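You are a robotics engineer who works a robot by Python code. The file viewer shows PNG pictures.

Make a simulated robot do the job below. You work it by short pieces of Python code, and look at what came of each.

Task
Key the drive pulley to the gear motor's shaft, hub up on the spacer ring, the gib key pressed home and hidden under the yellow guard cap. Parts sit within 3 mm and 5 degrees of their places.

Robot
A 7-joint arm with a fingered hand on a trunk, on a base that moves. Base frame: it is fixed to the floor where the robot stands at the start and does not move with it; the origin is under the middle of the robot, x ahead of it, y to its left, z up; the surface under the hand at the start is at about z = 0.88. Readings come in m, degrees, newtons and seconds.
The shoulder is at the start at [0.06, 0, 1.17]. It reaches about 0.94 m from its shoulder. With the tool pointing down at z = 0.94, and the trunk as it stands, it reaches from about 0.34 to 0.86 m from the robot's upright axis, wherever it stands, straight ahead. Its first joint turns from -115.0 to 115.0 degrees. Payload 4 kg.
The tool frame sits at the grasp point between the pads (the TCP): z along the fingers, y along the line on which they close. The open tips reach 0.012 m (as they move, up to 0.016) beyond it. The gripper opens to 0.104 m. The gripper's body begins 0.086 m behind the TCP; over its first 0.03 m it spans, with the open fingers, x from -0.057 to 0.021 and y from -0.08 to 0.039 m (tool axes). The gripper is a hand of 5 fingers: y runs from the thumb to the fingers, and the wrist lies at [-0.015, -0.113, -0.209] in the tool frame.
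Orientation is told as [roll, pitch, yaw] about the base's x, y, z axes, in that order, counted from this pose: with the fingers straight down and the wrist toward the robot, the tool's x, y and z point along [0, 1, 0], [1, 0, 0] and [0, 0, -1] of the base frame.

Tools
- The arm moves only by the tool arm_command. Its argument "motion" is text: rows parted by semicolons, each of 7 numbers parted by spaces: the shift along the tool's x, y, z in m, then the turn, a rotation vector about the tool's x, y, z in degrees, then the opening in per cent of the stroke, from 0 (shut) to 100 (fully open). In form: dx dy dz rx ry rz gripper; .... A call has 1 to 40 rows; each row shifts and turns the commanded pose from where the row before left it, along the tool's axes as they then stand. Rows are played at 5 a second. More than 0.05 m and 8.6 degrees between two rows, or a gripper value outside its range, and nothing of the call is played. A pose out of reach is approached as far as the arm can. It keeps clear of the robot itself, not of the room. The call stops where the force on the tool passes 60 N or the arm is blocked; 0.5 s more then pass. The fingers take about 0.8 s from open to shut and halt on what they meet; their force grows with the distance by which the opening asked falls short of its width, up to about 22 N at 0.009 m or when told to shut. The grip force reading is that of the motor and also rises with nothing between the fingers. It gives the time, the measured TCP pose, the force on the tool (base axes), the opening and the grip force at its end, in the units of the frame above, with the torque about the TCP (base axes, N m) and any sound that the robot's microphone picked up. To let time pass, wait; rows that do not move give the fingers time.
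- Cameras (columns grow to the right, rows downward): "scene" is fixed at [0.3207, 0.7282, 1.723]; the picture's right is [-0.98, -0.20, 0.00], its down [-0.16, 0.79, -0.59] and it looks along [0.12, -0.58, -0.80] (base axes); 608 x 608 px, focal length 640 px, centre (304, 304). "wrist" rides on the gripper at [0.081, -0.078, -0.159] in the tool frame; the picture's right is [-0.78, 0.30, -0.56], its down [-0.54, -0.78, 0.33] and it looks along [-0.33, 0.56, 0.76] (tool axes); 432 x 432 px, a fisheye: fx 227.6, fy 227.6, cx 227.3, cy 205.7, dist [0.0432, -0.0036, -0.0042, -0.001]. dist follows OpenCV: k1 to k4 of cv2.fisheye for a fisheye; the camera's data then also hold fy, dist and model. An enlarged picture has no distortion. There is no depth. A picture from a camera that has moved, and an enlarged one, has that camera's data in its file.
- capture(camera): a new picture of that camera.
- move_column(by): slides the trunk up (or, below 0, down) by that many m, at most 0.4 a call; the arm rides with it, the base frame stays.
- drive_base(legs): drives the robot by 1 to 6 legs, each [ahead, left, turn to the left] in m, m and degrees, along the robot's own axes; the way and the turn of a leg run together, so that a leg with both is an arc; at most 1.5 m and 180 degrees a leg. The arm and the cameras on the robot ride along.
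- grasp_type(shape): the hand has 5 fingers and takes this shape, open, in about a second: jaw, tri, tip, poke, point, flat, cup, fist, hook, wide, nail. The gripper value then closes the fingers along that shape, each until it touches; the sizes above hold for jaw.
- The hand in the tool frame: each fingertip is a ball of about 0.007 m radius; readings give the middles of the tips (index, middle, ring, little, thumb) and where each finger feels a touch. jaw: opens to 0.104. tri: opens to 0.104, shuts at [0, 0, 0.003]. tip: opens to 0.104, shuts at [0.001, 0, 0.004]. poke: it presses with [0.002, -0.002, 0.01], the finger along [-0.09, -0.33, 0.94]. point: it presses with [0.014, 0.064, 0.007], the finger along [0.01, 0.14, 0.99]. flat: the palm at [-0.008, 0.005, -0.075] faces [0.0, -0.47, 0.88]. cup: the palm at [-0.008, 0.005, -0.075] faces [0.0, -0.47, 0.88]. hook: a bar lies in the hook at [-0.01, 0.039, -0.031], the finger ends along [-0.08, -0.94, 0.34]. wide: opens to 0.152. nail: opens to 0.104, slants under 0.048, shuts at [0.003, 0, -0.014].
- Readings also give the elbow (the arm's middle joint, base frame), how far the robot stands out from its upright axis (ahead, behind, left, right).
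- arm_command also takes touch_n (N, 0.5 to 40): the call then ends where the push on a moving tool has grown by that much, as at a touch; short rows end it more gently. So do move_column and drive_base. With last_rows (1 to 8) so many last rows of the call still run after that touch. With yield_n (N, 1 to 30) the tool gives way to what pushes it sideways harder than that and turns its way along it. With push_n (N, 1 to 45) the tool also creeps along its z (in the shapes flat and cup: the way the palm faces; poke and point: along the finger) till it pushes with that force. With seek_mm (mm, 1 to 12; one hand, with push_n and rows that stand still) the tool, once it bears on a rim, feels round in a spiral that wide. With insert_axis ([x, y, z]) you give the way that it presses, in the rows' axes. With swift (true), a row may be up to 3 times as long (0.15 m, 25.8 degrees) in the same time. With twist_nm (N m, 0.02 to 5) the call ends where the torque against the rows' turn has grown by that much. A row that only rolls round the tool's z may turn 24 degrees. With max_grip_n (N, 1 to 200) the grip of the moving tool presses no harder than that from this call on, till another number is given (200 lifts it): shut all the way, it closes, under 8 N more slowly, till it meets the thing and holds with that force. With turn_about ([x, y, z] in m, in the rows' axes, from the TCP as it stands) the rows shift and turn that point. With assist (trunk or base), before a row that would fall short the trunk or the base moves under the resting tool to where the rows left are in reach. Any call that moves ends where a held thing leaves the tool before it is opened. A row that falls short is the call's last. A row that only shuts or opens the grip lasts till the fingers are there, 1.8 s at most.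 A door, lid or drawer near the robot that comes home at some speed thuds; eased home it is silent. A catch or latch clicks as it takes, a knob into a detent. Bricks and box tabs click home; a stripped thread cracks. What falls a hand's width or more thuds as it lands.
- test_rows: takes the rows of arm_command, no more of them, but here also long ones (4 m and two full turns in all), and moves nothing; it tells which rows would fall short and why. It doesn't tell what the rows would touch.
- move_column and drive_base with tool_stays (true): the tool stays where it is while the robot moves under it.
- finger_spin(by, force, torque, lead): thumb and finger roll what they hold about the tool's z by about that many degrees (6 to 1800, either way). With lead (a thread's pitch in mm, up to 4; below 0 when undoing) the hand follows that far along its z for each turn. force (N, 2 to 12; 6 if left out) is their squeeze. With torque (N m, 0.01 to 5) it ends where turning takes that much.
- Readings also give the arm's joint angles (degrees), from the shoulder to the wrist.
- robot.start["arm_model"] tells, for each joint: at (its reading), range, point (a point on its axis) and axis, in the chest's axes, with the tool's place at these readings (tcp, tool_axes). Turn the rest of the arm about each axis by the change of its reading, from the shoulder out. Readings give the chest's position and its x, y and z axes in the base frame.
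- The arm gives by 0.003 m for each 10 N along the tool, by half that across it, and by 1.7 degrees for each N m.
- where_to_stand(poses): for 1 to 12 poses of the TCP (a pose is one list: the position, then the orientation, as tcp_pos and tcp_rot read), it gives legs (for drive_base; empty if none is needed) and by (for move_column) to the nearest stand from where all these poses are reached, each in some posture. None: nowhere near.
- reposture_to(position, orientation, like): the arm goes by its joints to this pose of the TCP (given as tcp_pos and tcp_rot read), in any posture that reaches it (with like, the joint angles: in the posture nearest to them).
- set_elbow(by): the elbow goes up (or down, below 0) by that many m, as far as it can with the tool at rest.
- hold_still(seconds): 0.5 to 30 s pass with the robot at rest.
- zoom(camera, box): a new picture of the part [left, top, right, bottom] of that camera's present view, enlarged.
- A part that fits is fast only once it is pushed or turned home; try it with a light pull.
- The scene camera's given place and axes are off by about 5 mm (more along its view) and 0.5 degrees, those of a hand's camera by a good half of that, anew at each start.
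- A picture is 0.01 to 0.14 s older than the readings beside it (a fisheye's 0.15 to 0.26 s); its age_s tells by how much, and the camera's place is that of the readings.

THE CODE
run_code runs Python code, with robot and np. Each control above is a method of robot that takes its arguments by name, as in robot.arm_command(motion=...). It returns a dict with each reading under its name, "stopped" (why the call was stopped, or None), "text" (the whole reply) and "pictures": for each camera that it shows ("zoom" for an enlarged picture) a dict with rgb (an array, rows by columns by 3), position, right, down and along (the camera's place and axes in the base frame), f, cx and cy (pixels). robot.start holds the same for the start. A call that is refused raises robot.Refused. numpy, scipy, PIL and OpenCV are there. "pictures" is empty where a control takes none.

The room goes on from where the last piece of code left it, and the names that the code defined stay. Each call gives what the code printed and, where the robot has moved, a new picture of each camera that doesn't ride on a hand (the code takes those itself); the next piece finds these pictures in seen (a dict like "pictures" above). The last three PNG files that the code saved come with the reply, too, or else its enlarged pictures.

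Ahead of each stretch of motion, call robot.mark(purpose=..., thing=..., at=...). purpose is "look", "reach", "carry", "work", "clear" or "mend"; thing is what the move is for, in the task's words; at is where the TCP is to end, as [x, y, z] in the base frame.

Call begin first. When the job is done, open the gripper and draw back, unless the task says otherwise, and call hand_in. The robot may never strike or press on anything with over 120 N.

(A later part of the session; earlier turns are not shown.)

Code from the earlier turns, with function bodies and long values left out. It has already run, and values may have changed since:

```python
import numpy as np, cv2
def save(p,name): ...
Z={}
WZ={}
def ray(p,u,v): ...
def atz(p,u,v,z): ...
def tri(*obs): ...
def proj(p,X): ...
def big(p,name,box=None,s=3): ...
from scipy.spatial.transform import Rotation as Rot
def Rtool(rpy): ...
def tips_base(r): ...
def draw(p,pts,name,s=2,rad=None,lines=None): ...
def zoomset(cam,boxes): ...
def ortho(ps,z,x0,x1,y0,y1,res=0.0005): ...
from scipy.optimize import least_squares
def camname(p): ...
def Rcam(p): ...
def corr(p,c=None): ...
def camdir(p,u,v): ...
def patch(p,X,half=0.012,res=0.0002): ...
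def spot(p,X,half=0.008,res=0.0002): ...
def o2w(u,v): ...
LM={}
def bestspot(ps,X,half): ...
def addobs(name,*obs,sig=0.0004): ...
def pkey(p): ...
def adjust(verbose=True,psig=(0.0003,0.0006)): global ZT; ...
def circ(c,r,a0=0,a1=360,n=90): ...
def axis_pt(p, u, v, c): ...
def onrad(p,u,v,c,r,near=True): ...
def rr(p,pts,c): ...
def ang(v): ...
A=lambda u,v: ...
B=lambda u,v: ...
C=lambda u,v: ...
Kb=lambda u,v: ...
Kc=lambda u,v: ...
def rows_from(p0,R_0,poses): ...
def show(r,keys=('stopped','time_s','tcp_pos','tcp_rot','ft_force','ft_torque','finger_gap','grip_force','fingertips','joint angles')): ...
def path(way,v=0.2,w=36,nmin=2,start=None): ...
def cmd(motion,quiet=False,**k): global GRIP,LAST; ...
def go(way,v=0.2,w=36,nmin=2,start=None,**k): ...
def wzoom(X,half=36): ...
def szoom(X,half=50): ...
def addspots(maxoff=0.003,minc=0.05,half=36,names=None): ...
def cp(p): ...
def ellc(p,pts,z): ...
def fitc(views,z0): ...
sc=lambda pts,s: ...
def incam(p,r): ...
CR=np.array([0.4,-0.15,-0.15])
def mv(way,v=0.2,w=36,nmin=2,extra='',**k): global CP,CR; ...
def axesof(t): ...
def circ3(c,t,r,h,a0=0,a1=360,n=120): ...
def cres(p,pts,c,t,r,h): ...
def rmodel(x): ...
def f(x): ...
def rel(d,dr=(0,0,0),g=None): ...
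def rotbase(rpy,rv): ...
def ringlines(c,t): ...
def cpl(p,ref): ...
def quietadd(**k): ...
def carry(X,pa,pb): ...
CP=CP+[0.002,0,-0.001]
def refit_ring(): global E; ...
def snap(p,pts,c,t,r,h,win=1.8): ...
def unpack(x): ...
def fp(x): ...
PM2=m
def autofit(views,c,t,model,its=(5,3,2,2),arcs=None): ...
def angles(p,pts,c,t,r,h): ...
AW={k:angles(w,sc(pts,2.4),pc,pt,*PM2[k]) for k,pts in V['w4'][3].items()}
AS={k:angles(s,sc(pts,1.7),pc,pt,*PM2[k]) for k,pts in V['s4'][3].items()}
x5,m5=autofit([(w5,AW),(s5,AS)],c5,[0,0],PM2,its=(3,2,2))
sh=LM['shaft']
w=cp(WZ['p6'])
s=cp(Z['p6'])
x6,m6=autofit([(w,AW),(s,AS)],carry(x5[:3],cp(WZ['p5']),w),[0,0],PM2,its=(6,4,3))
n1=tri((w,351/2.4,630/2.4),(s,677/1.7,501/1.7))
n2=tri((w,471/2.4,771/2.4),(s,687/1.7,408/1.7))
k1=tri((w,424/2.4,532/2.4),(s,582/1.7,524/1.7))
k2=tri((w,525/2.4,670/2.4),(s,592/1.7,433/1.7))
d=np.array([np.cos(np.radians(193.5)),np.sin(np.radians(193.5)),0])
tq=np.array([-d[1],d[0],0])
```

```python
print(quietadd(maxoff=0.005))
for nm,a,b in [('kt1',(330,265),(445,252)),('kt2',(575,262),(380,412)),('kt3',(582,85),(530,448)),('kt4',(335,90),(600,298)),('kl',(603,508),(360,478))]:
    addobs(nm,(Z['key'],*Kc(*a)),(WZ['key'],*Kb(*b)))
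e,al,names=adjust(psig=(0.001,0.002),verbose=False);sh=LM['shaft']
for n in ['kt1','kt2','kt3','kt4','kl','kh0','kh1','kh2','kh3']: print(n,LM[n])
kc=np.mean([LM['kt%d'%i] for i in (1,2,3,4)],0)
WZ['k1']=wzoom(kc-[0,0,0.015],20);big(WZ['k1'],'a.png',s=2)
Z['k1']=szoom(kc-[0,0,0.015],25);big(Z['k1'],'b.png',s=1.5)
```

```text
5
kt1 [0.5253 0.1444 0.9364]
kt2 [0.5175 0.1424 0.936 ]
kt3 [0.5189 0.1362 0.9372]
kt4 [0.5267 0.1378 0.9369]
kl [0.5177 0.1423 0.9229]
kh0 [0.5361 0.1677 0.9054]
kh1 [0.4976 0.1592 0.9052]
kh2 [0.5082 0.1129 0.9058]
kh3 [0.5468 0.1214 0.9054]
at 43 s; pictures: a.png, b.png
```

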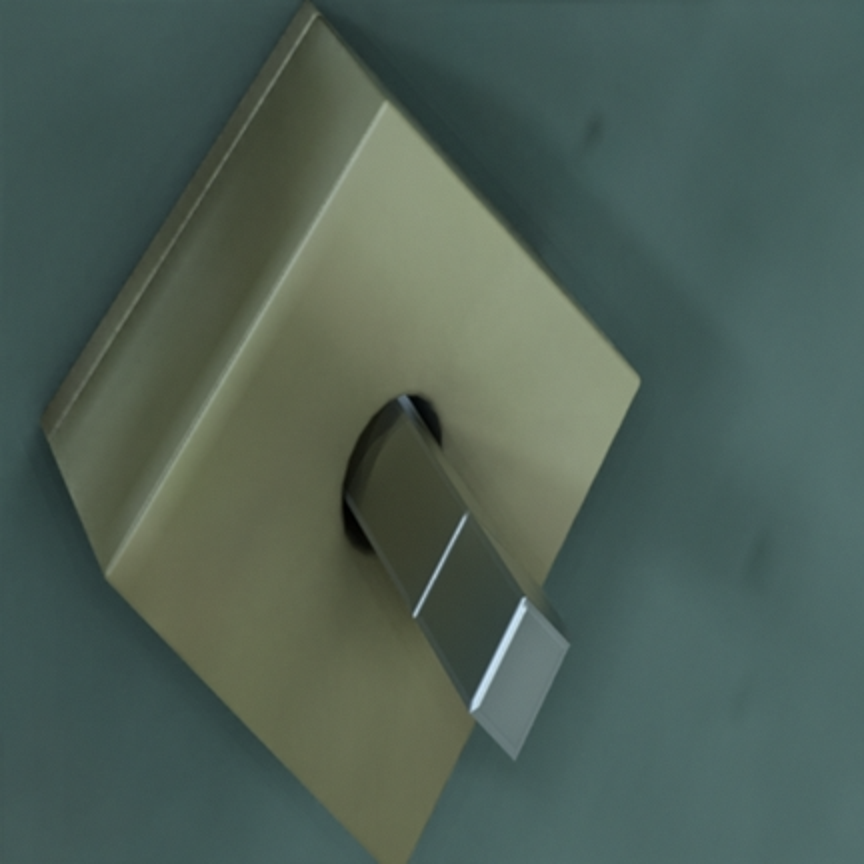

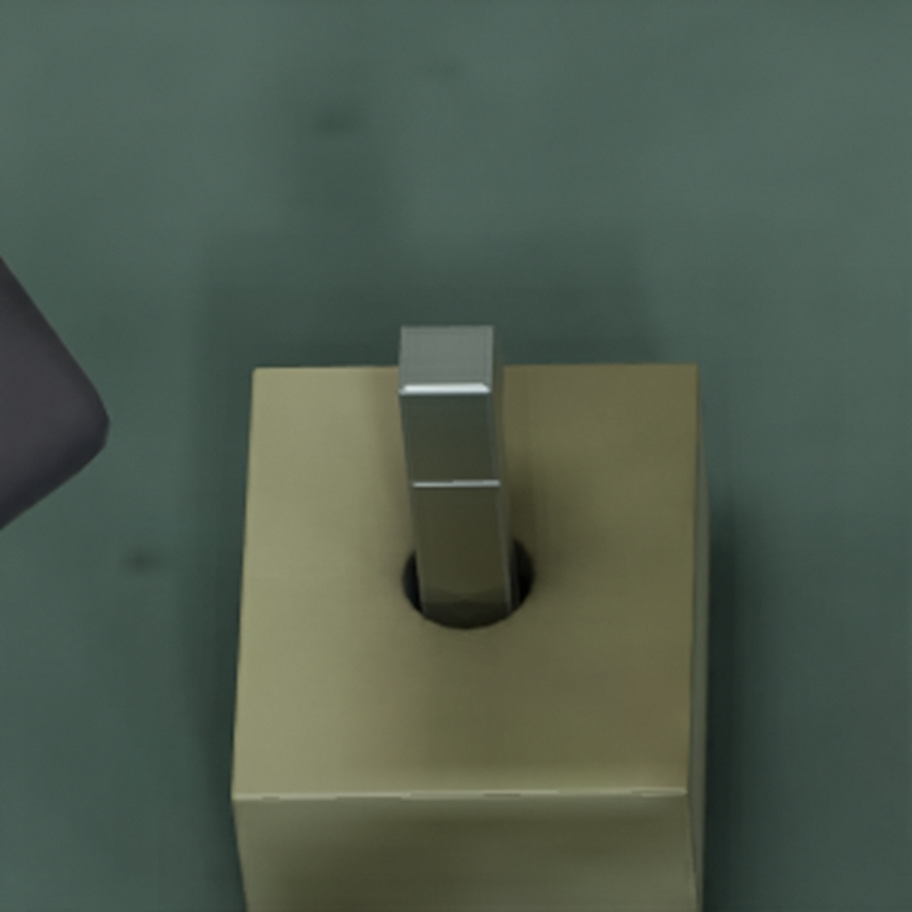

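```python
addobs('kt1',(WZ['k1'],523/2,597/2));addobs('kt2',(WZ['k1'],470/2,711/2));addobs('kt3',(WZ['k1'],515/2,759/2));addobs('kt4',(WZ['k1'],570/2,645/2));addobs('kl',(WZ['k1'],415/2,617/2))
addobs('kh0',(WZ['k1'],386/2,102/2));addobs('kh1',(WZ['k1'],107/2,576/2));addobs('kh3',(WZ['k1'],641/2,381/2))
e,al,names=adjust(psig=(0.001,0.002),verbose=False);sh=LM['shaft']
for n in ['kt1','kt2','kt3','kt4','kl']: print(n,LM[n])
print(ang(LM['kt1']-LM['kt2']+LM['kt4']-LM['kt3']))
CP=np.array([0.6105,0.3255,1.0255])
robot.mark(purpose='clear',thing='drive pulley',at=[0.61,0.325,1.06])
r=cmd('0 0 0 0 0 0 58',quiet=True);print(r['finger_gap'],r['ft_force'],r.get('touch'))
robot.mark(purpose='reach',thing='gib key',at=[0.5223,0.1395,0.933])
r=mv([([0.6105,0.3255,1.045],[0,0,35],60),([0.595,0.295,1.075],[0,0,31],66),([0.53,0.155,1.04],[0,0,14],85),([0.5223,0.1395,1.005],[0,0,12.4],95)],v=0.18,quiet=True);print(r['tcp_pos'],r['tcp_rot'])
LAST=robot.grasp_type(shape='tip');GRIP=100;print(LAST['text'])
Z['p8']=szoom([0.607,0.324,1.02],30);big(Z['p8'],'b.png',s=1.7)
big(robot.capture(camera='wrist')['pictures']['wrist'],'a.png',s=2)
```

```text
kt1 [0.5252 0.1444 0.9363]
kt2 [0.5176 0.1424 0.936 ]
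kt3 [0.519  0.1362 0.9369]
kt4 [0.5268 0.1377 0.9368]
kl [0.5176 0.1423 0.9229]
13.3
0.0611 [0.0, 0.2, -0.4] None
[0.5231, 0.1396, 1.0053] [-0.3, -0.2, 12.1]
time_s: 48.1
tcp_pos: [0.5228, 0.1393, 1.005]
tcp_rot: [-0.4, -0.2, 12.1]
ft_force: [-0.3, 0.2, 0.0]
ft_torque: [-0.03, 0.0, -0.02]
finger_gap: 0.0976
grip_force: 0.0
shape: tip
fingertips: [[-0.0004, 0.0583, 0.0028], [-0.0093, -0.0034, -0.0413], [-0.0244, -0.0071, -0.0554], [-0.0369, -0.0084, -0.0613], [0.0004, -0.0598, 0.0003]]
joint angles: [-21.7, 25.0, -6.6, 116.4, -9.9, 1.6, 14.3]
elbow: [0.1993, 0.0568, 1.4881]
trunk travel left (down, up): [-0.75, 0.24]
robot x, y, heading: [0.0001, -0.0024, -0.2]
stands out: [0.588, 0.276, 0.276, 0.276]
chest position: [0.0017, 0.0016, 1.1701]
chest axes: [[1.0, 0.0, -0.0012], [0.0, 1.0, -0.001], [0.0012, 0.001, 1.0]]
at 48 s; pictures: scene, b.png, a.png
```

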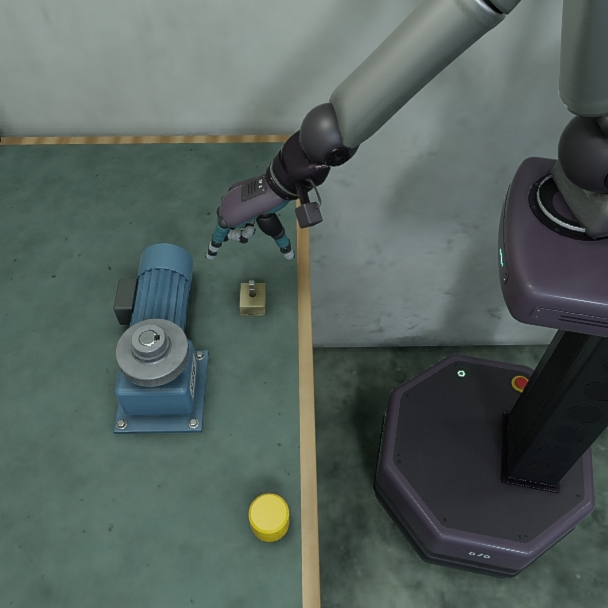

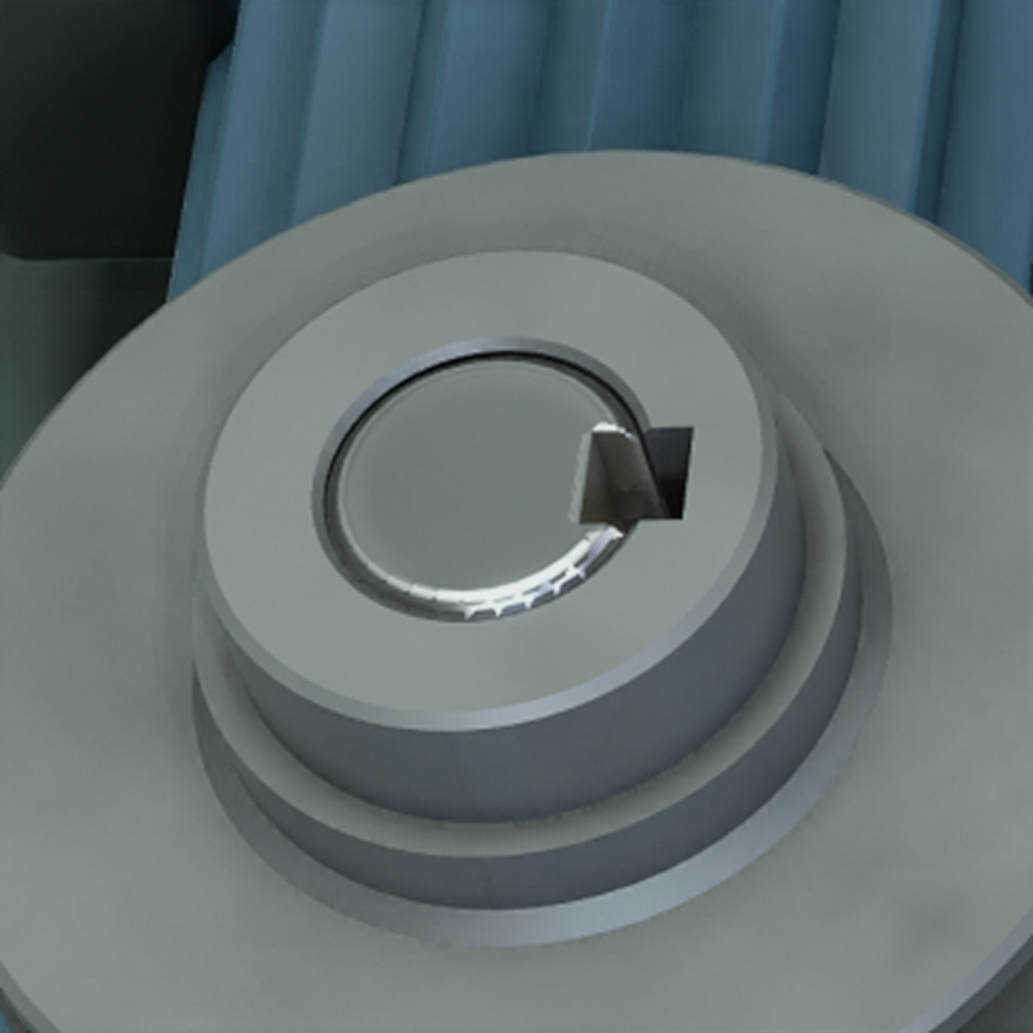

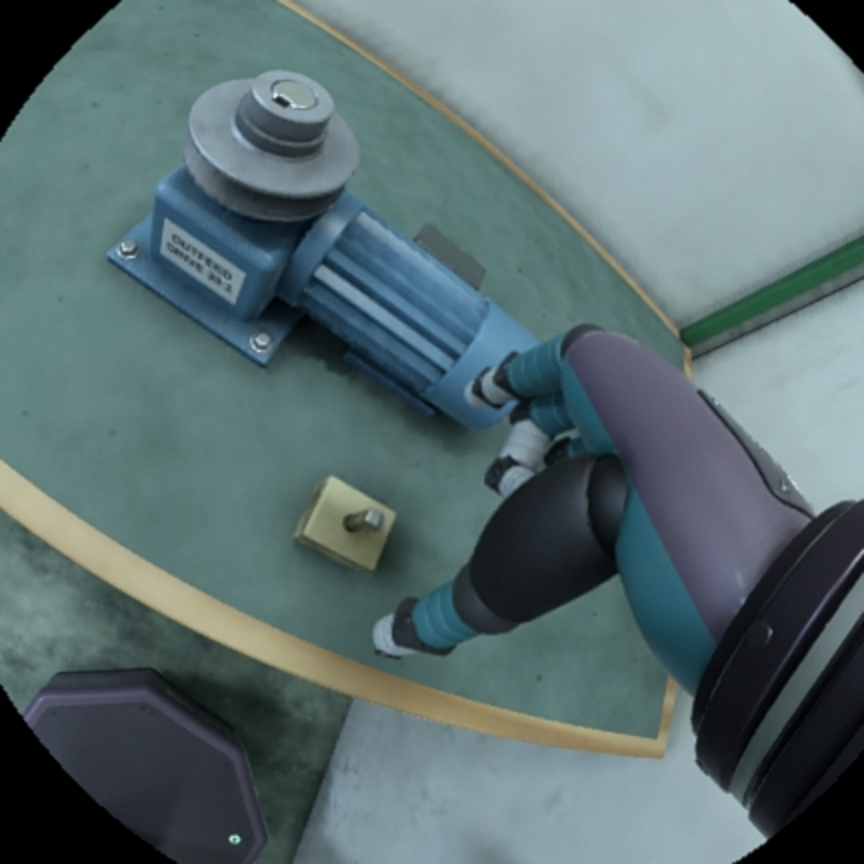

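```python
print(quietadd(maxoff=0.005));WZ['p8']=wzoom([0.605,0.324,1.025],25)
r=mv([([0.5223,0.1395,0.97],[0,0,12.8],40),([0.5223,0.1395,0.940],[0,0,12.8],22)],v=0.06,extra='; 0 0 0 0 0 0 22')
WZ['k2']=wzoom(kc-[0,0,0.005],30);Z['k2']=szoom(kc-[0,0,0.005],25)
print(quietadd(maxoff=0.005));e,al,names=adjust(psig=(0.001,0.002),verbose=False);sh=LM['shaft']
big(WZ['k2'],'a.png',s=2.4);big(Z['k2'],'b.png',s=1.7)
```

```text
6
time_s: 50.5
tcp_pos: [0.5216, 0.1396, 0.94]
tcp_rot: [-0.4, -0.1, 12.6]
ft_force: [0.9, -0.6, -0.8]
ft_torque: [0.03, 0.04, 0.02]
finger_gap: 0.0241
grip_force: 0.0
shape: tip
fingertips: [[0.0002, 0.018, 0.0029], [-0.0099, -0.0041, -0.047], [-0.0244, -0.0071, -0.0554], [-0.0356, -0.0093, -0.0615], [-0.0001, -0.02, 0.0032]]
joint angles: [-23.0, 35.1, -8.3, 116.8, -8.8, -8.8, 14.3]
elbow: [0.245, 0.0799, 1.4572]
joints allow a turn about the tool's z of: [200.0, -220.0]
trunk travel left (down, up): [-0.75, 0.24]
robot x, y, heading: [0.0001, -0.0024, -0.2]
stands out: [0.567, 0.276, 0.276, 0.276]
chest position: [0.0019, 0.0017, 1.1701]
chest axes: [[1.0, 0.0, -0.0014], [0.0, 1.0, -0.0011], [0.0014, 0.0011, 1.0]]
2
at 51 s; pictures: scene, a.png, b.png
```

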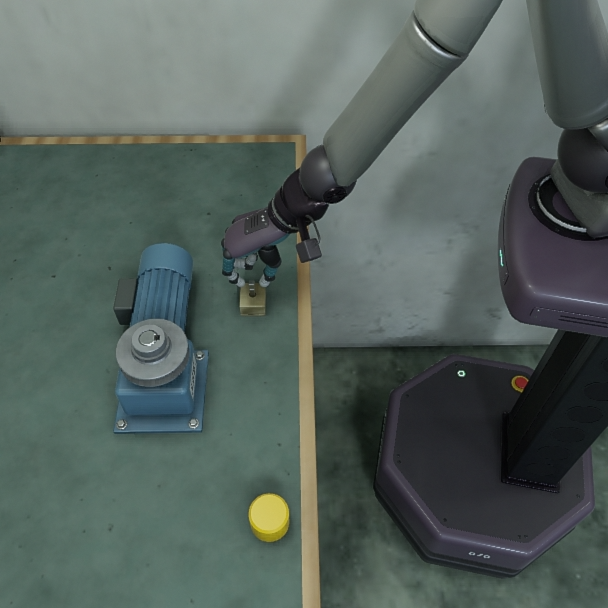

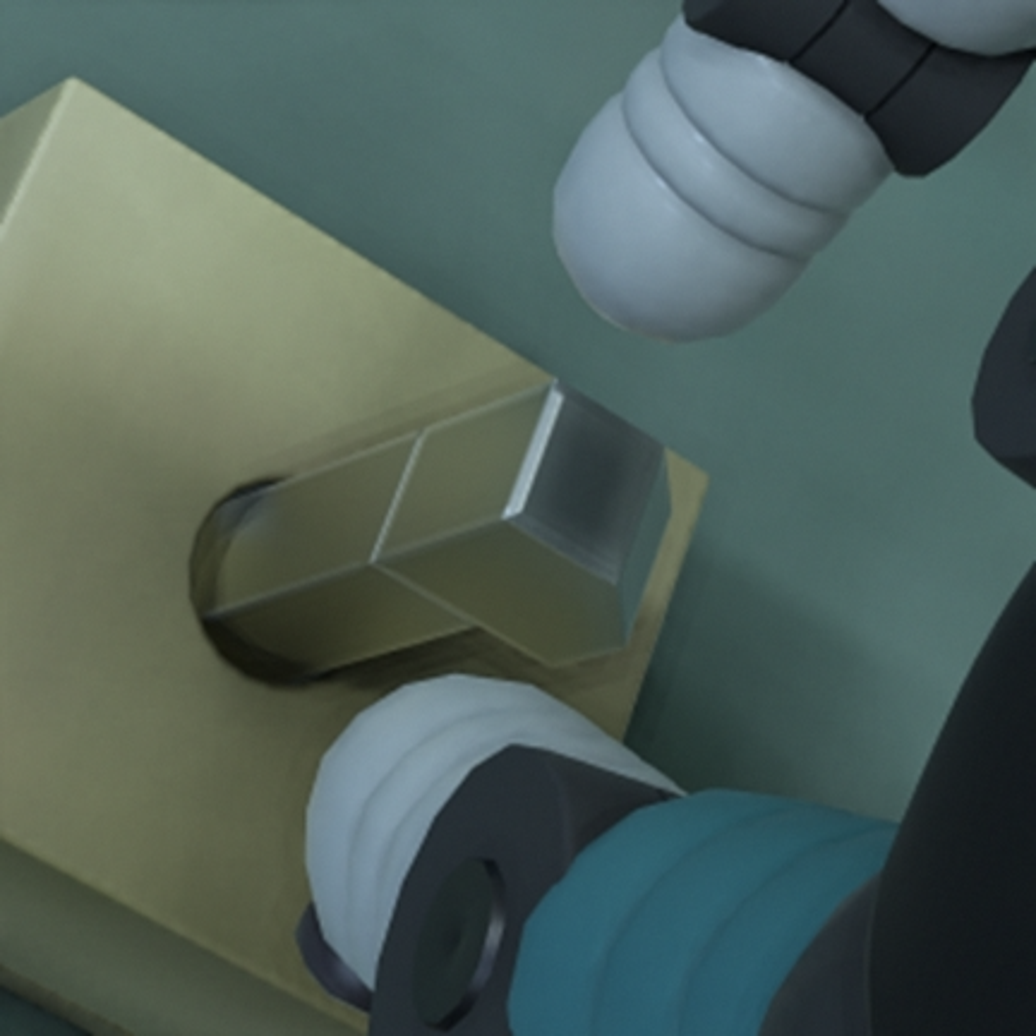

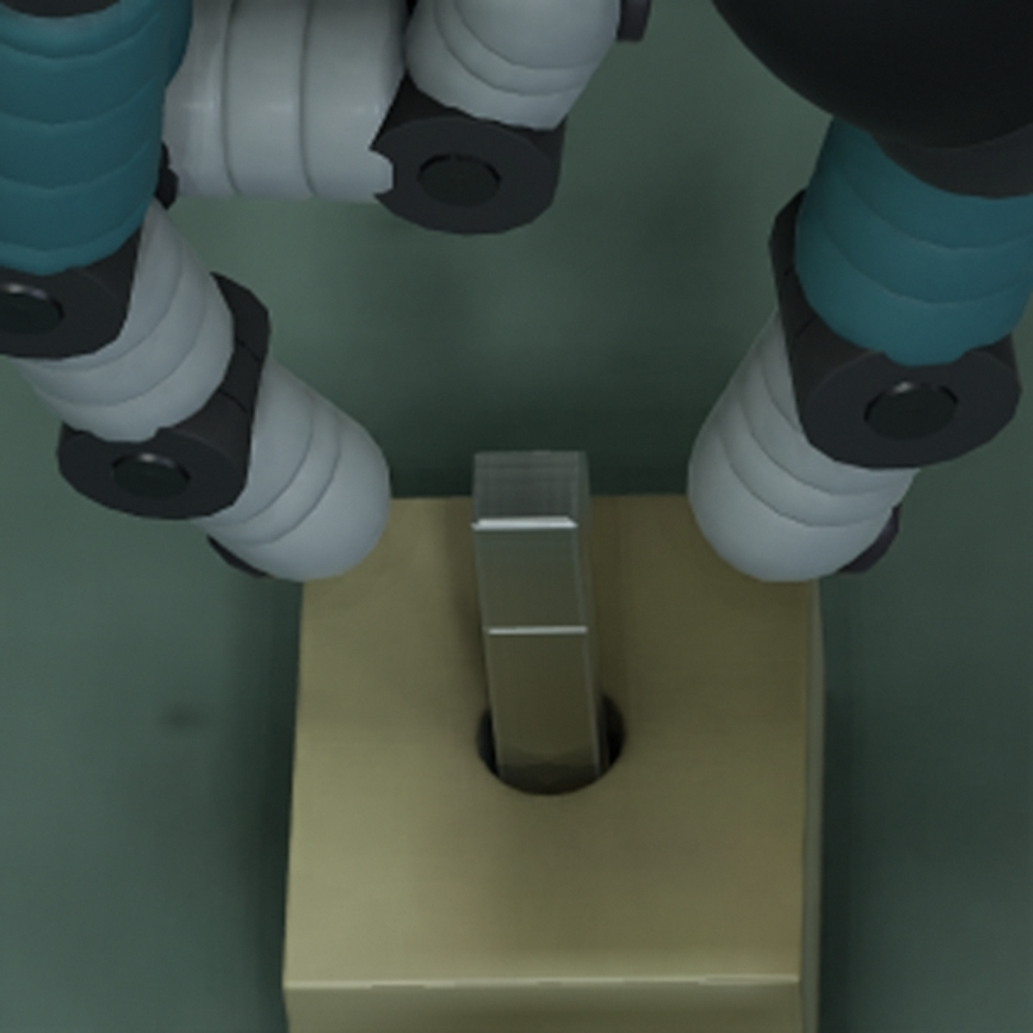

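```python
q=lambda u,v:(WZ['k2'],u/2.4,v/2.4)
addobs('kt1',q(556,380),sig=.0002);addobs('kt2',q(506,517),sig=.0002);addobs('kt3',q(615,583),sig=.0002);addobs('kt4',q(665,447),sig=.0002);addobs('kl',q(374,561),sig=.0002);addobs('kh0',q(72,77),sig=.0002);addobs('kh3',q(709,476),sig=.0002)
e,al,names=adjust(psig=(0.001,0.002),verbose=False);sh=LM['shaft']
w=cp(WZ['k2']);s=cp(Z['k2'])
ti=tri((w,672/2.4,222/2.4),(s,310/1.7,500/1.7));tt=tri((w,458/2.4,825/2.4),(s,783/1.7,490/1.7));print(ti,tt)
hk=np.radians(ang(LM['kt1']-LM['kt2']+LM['kt4']-LM['kt3']));print(np.degrees(hk))
ex=np.array([np.cos(hk),np.sin(hk),0]);ey=np.array([np.sin(hk),-np.cos(hk),0]);o=(LM['kt1']+LM['kt2'])/2
kf=lambda X:np.round(np.array([(X-o)@ex,(X-o)@ey,(X-o)[2]])*1000,2)
print('origin',o,'tips',kf(ti[0]),kf(tt[0]))
def onplane(p,u,v,X0,n):
    o_,d=ray(p,u,v);return o_+d*((X0-o_)@n)/(d@n)
for uv in [(506,517),(615,583),(627,645),(556,667),(470,627),(374,561),(210,617),(320,677)]: print(uv,kf(onplane(w,uv[0]/2.4,uv[1]/2.4,LM['kt2'],ex)))
print(kf(LM['kt1']),kf(LM['kt4']))
```

```text
(array([0.5386, 0.1429, 0.9343]), [0.17, 0.17]) (array([0.5029, 0.1373, 0.9383]), [0.27, 0.27])
12.2
origin [0.5214 0.1435 0.9364] tips [16.66  4.27 -2.19] [-19.41   2.21   1.88]
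(506, 517) [-3.91 -0.02  0.15]
(615, 583) [-3.91  6.82  0.27]
(627, 645) [-3.91 11.59 -5.28]
(556, 667) [ -3.91  11.81 -12.32]
(470, 627) [ -3.91   6.93 -13.64]
(374, 561) [ -3.91   0.   -12.73]
(210, 617) [ -3.91   0.13 -30.93]
(320, 677) [ -3.91   7.41 -30.36]
[ 3.91 -0.09  0.03] [3.94 6.86 0.31]
at 51 s; pictures: none, as the robot has not moved
```

```python
r=mv([(CP+0.0004*ex+0.001*ey+[0,0,-0.0065],CR+[0.2,0,-0.3],16)],v=0.02,quiet=True);print(r['tcp_pos'],r['tcp_rot'])
r=cmd('0 0 0 0 0 0 0; 0 0 0 0 0 0 0; 0 0 0 0 0 0 0; 0 0 0 0 0 0 0; 0 0 0 0 0 0 0',max_grip_n=14)
WZ['k3']=wzoom(kc-[0,0,0.01],30);Z['k3']=szoom(kc-[0,0,0.005],25)
big(WZ['k3'],'a.png',s=2.4);big(Z['k3'],'b.png',s=1.7)
```

```text
[0.5217, 0.1395, 0.9327] [0.1, 0.0, 12.1]
time_s: 54.0
tcp_pos: [0.5216, 0.1394, 0.9334]
tcp_rot: [0.1, -0.1, 12.1]
ft_force: [1.4, -0.9, -0.4]
mean force: [0.94, 0.25, -0.02]
ft_torque: [0.0, -0.04, -0.03]
finger_gap: 0.0029
grip_force: 14.3
shape: tip
fingertips: [[0.0053, 0.0065, 0.0041], [-0.0089, -0.0031, -0.0579], [-0.0253, -0.0058, -0.0647], [-0.0362, -0.0063, -0.0693], [-0.0005, -0.0094, 0.0034]]
touch: [[0.0028, 0.003, 0.004], -, -, -, [0.0008, -0.0045, 0.0026]]
joint angles: [-22.6, 36.1, -8.0, 116.8, -8.6, -9.8, 14.5]
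elbow: [0.2467, 0.0776, 1.4519]
joints allow a turn about the tool's z of: [200.0, -220.0]
trunk travel left (down, up): [-0.75, 0.24]
robot x, y, heading: [0.0001, -0.0024, -0.2]
stands out: [0.568, 0.276, 0.276, 0.276]
chest position: [0.0021, 0.0017, 1.1701]
chest axes: [[1.0, 0.0, -0.0016], [0.0, 1.0, -0.0011], [0.0016, 0.0011, 1.0]]
at 54 s; pictures: scene, a.png, b.png
```

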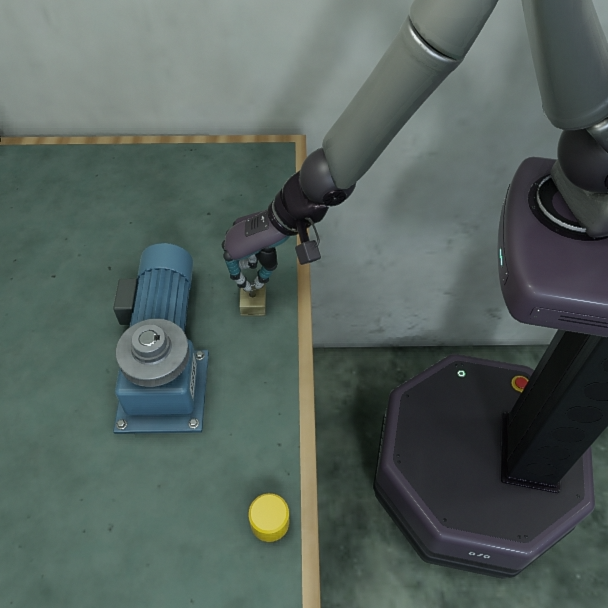

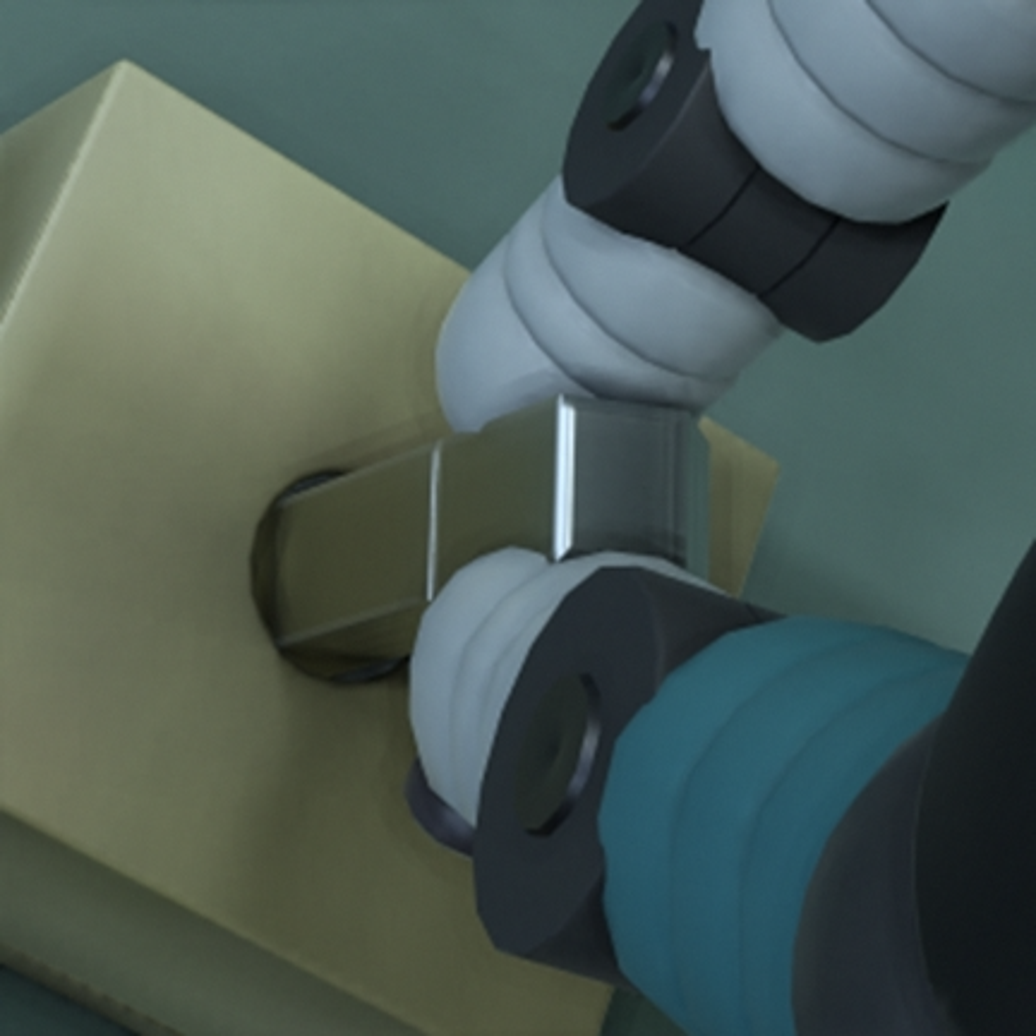

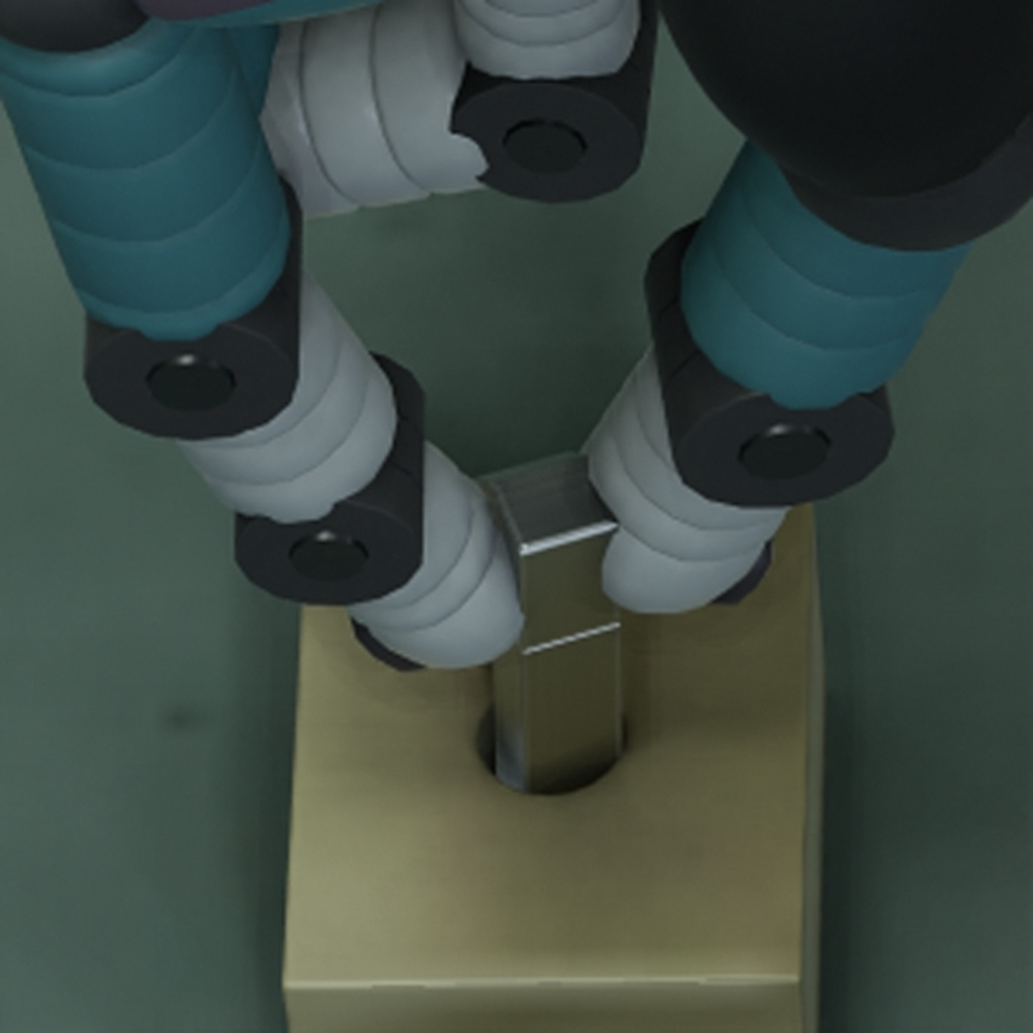

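```python
quietadd(maxoff=0.005)
q=lambda u,v:(WZ['k3'],u/2.4,v/2.4)
addobs('kh0',q(125,60),sig=.0002);addobs('kh3',q(779,463),sig=.0002)
e,al,names=adjust(psig=(0.001,0.002),verbose=False);sh=LM['shaft']
# key frame: x across (+ = index side), y toward the nose, z up; origin top of back face
KP=dict(t1=(3.95,0,0),t2=(-3.95,0,0),t3=(-3.95,6.9,0.2),t4=(3.95,6.9,0.2),l1=(3.95,0,-12.8),l2=(-3.95,0,-12.8),n2=(-3.95,11.7,-5.3),n1=(3.95,11.7,-5.3),m2=(-3.95,11.7,-12.8),m1=(3.95,11.7,-12.8))
def kpt(x,P):
    P=np.atleast_2d(np.array(P,float))*[1,-1,1]/1000
    return x[:3]+Rot.from_euler('ZYX',[x[3],x[4],x[5]],degrees=True).apply(P)
def lineres(p,uv,A_,B_):
    o_,d=ray(p,*uv);m=np.cross(d,B_-A_);m/=np.linalg.norm(m);return (A_-o_)@m
def ptres(p,uv,X):
    o_,d=ray(p,*uv);v=X-o_;return v-d*(v@d)
def keyfit(pts,lines,x0):
    def g(x):
        r=[ptres(p,uv,kpt(x,KP[k] if isinstance(k,str) else k)[0]) for p,k,uv in pts]+[[lineres(p,uv,*kpt(x,[(a,b,-13),(a,b,-50)]))] for p,(a,b),uv in lines]
        return np.concatenate(r)*1000
    so=least_squares(g,x0,x_scale=[1e-3]*3+[1]*3,loss='soft_l1',f_scale=0.2);return so.x,so.fun
w=cp(WZ['k3']);s=cp(Z['k3']);a=lambda u,v:(u/2.4,v/2.4);b=lambda u,v:(u/1.7,v/1.7)
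pts=[(w,'t1',a(560,395)),(w,'t2',a(556,561)),(w,'l1',a(437,441)),(w,'l2',a(430,601)),(s,'t1',b(521,553)),(s,'t2',b(617,526)),(s,'l1',b(523,654)),(s,'l2',b(620,625)),(s,'t4',b(492,480)),(s,'t3',b(586,452))]
lines=[(w,(3.95,0),a(280,507)),(w,(-3.95,0),a(278,648)),(s,(3.95,0),b(527,785)),(s,(-3.95,0),b(622,745))]
xk,res=keyfit(pts,lines,np.r_[o,30,0,0]);print(xk,res.round(2))
ti=tri((w,*a(560,355)),(s,*b(447,590)));tt=tri((w,*a(555,700)),(s,*b(668,530)))
Rk=Rot.from_euler('ZYX',xk[3:],degrees=True)
for t_ in (ti,tt): print(t_,Rk.inv().apply(t_[0]-xk[:3])*1000*[1,-1,1])
for P in ([0.0028,0.003,0.004],[0.0008,-0.0045,0.0026]): print(Rk.inv().apply(np.array(LAST['tcp_pos'])+Rtool(LAST['tcp_rot'])@P-xk[:3])*1000*[1,-1,1])
def keylines(x,L=53):
    out=[]
    for sx in (3.95,-3.95): out.append(kpt(x,[(sx,0,0),(sx,6.9,0),(sx,11.7,-5.3),(sx,11.7,-12.8),(sx,7,-12.8),(sx,7,-L),(sx,0,-L),(sx,0,0)]))
    for yy,zz in [(0,0),(6.9,0),(0,-12.8),(0,-L),(7,-L)]: out.append(kpt(x,[(3.95,yy,zz),(-3.95,yy,zz)]))
    return out
draw(w,None,'a.png',s=2.4,lines=keylines(xk));draw(s,None,'b.png',s=1.7,lines=keylines(xk))
```

```text
[ 0.5178  0.1443  0.9368 33.2825 -1.611  -2.9119] [ 0.01 -0.07  0.03 -0.01 -0.   -0.   -0.03 -0.12  0.02  0.07 -0.02  0.04  0.09  0.08 -0.04 -0.09 -0.05  0.01  0.04 -0.14  0.11 -0.01 -0.1   0.07
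  0.11  0.22 -0.14 -0.21  0.13 -0.15  0.17  0.01 -0.01 -0.08]
(array([0.5278, 0.1447, 0.9285]), [0.03, 0.03]) [ 8.3558  4.6844 -8.8222]
(array([0.5129, 0.1356, 0.9289]), [0.34, 0.34]) [-9.1319  4.166  -7.9196]
[ 4.0897  4.2205 -7.7394]
[-3.5874  3.4591 -6.0987]
at 54 s; pictures: a.png, b.png
```

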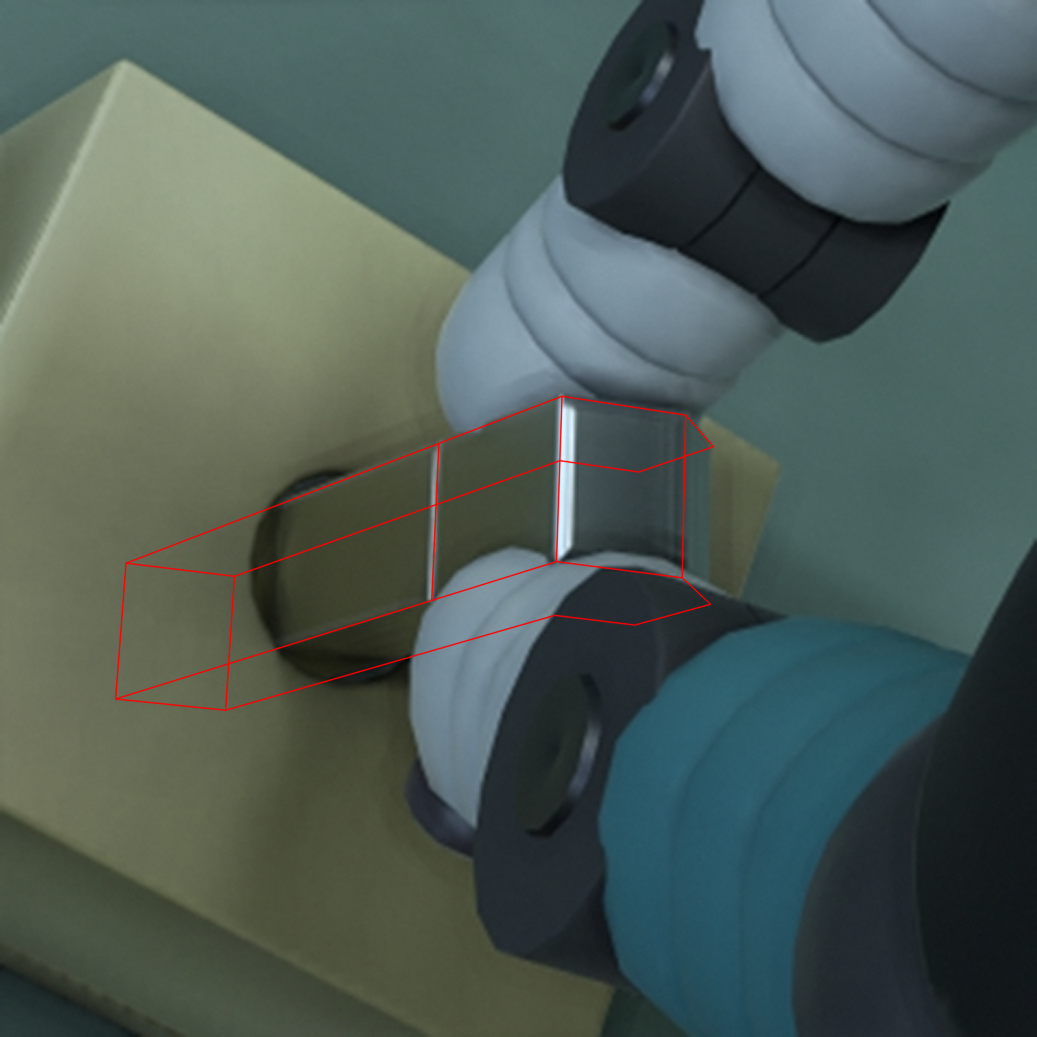

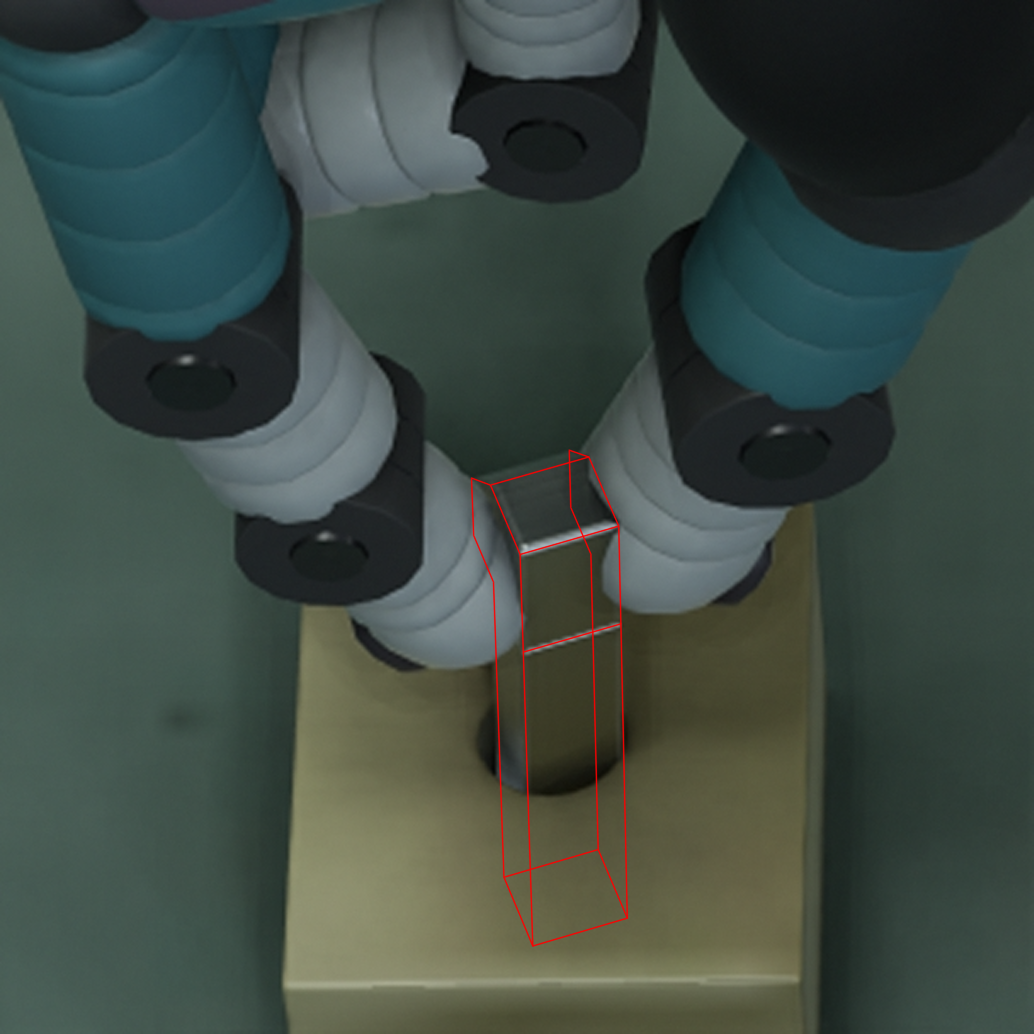

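```python
up=Rk.apply([0,0,1.]);print(up)
robot.mark(purpose='carry',thing='gib key',at=[0.598,0.321,1.04])
r=mv([rel(up*0.026),rel(up*0.026+[0,0,0.024])],v=0.035,extra='; 0 0 0 0 0 0 0')
kc2=kpt(xk,[(0,3.5,-25)])[0]+[0,0,0.05]
WZ['k4']=wzoom(kc2,36);Z['k4']=szoom(kc2,30)
quietadd(maxoff=0.005)
big(WZ['k4'],'a.png',s=2.4);big(Z['k4'],'b.png',s=1.7)
r=robot.test_rows(motion=rows_from(CP,Rtool(CR),[(p,Rtool([0,0,y]),0) for p,y in [([.53,.17,1.06],-10),([.57,.26,1.1],-60),([.598,.321,1.09],-97),([.598,.321,1.035],-97)]]));print(r['text'])
```

```text
[-0.0513  0.0271  0.9983]
time_s: 57.2
tcp_pos: [0.5221, 0.1399, 0.9818]
tcp_rot: [0.1, 0.0, 12.1]
ft_force: [-0.7, -0.1, -0.5]
ft_torque: [0.0, 0.01, 0.06]
finger_gap: 0.003
grip_force: 13.8
shape: tip
fingertips: [[0.0017, 0.0076, 0.0035], [-0.0083, -0.0021, -0.0586], [-0.0258, -0.005, -0.0664], [-0.0374, -0.006, -0.0698], [0.0037, -0.0089, 0.0026]]
touch: [[0.0016, 0.0043, 0.0045], -, -, -, [0.0025, -0.0048, 0.0032]]
joint angles: [-21.2, 28.3, -6.3, 117.0, -9.5, -2.1, 14.2]
elbow: [0.2158, 0.058, 1.4761]
joints allow a turn about the tool's z of: [200.0, -210.0]
trunk travel left (down, up): [-0.75, 0.24]
robot x, y, heading: [0.0001, -0.0024, -0.2]
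stands out: [0.567, 0.276, 0.276, 0.276]
chest position: [0.0018, 0.0016, 1.1701]
chest axes: [[1.0, 0.0, -0.0013], [0.0, 1.0, -0.0011], [0.0013, 0.0011, 1.0]]
would fall short: row 3, 4 (row 3: joint 6 at its end (1 is at the shoulder); short by 0.006 m and 3.0 degrees; another posture of the arm reaches the last pose; with assist the robot looks for a place from which the rows are in reach)
fingertips at the last pose, as now bent (base frame): [[0.599, 0.313, 1.03], [0.59, 0.325, 1.093], [0.574, 0.33, 1.1], [0.563, 0.332, 1.104], [0.604, 0.33, 1.031]]
at 57 s; pictures: scene, a.png, b.png
```

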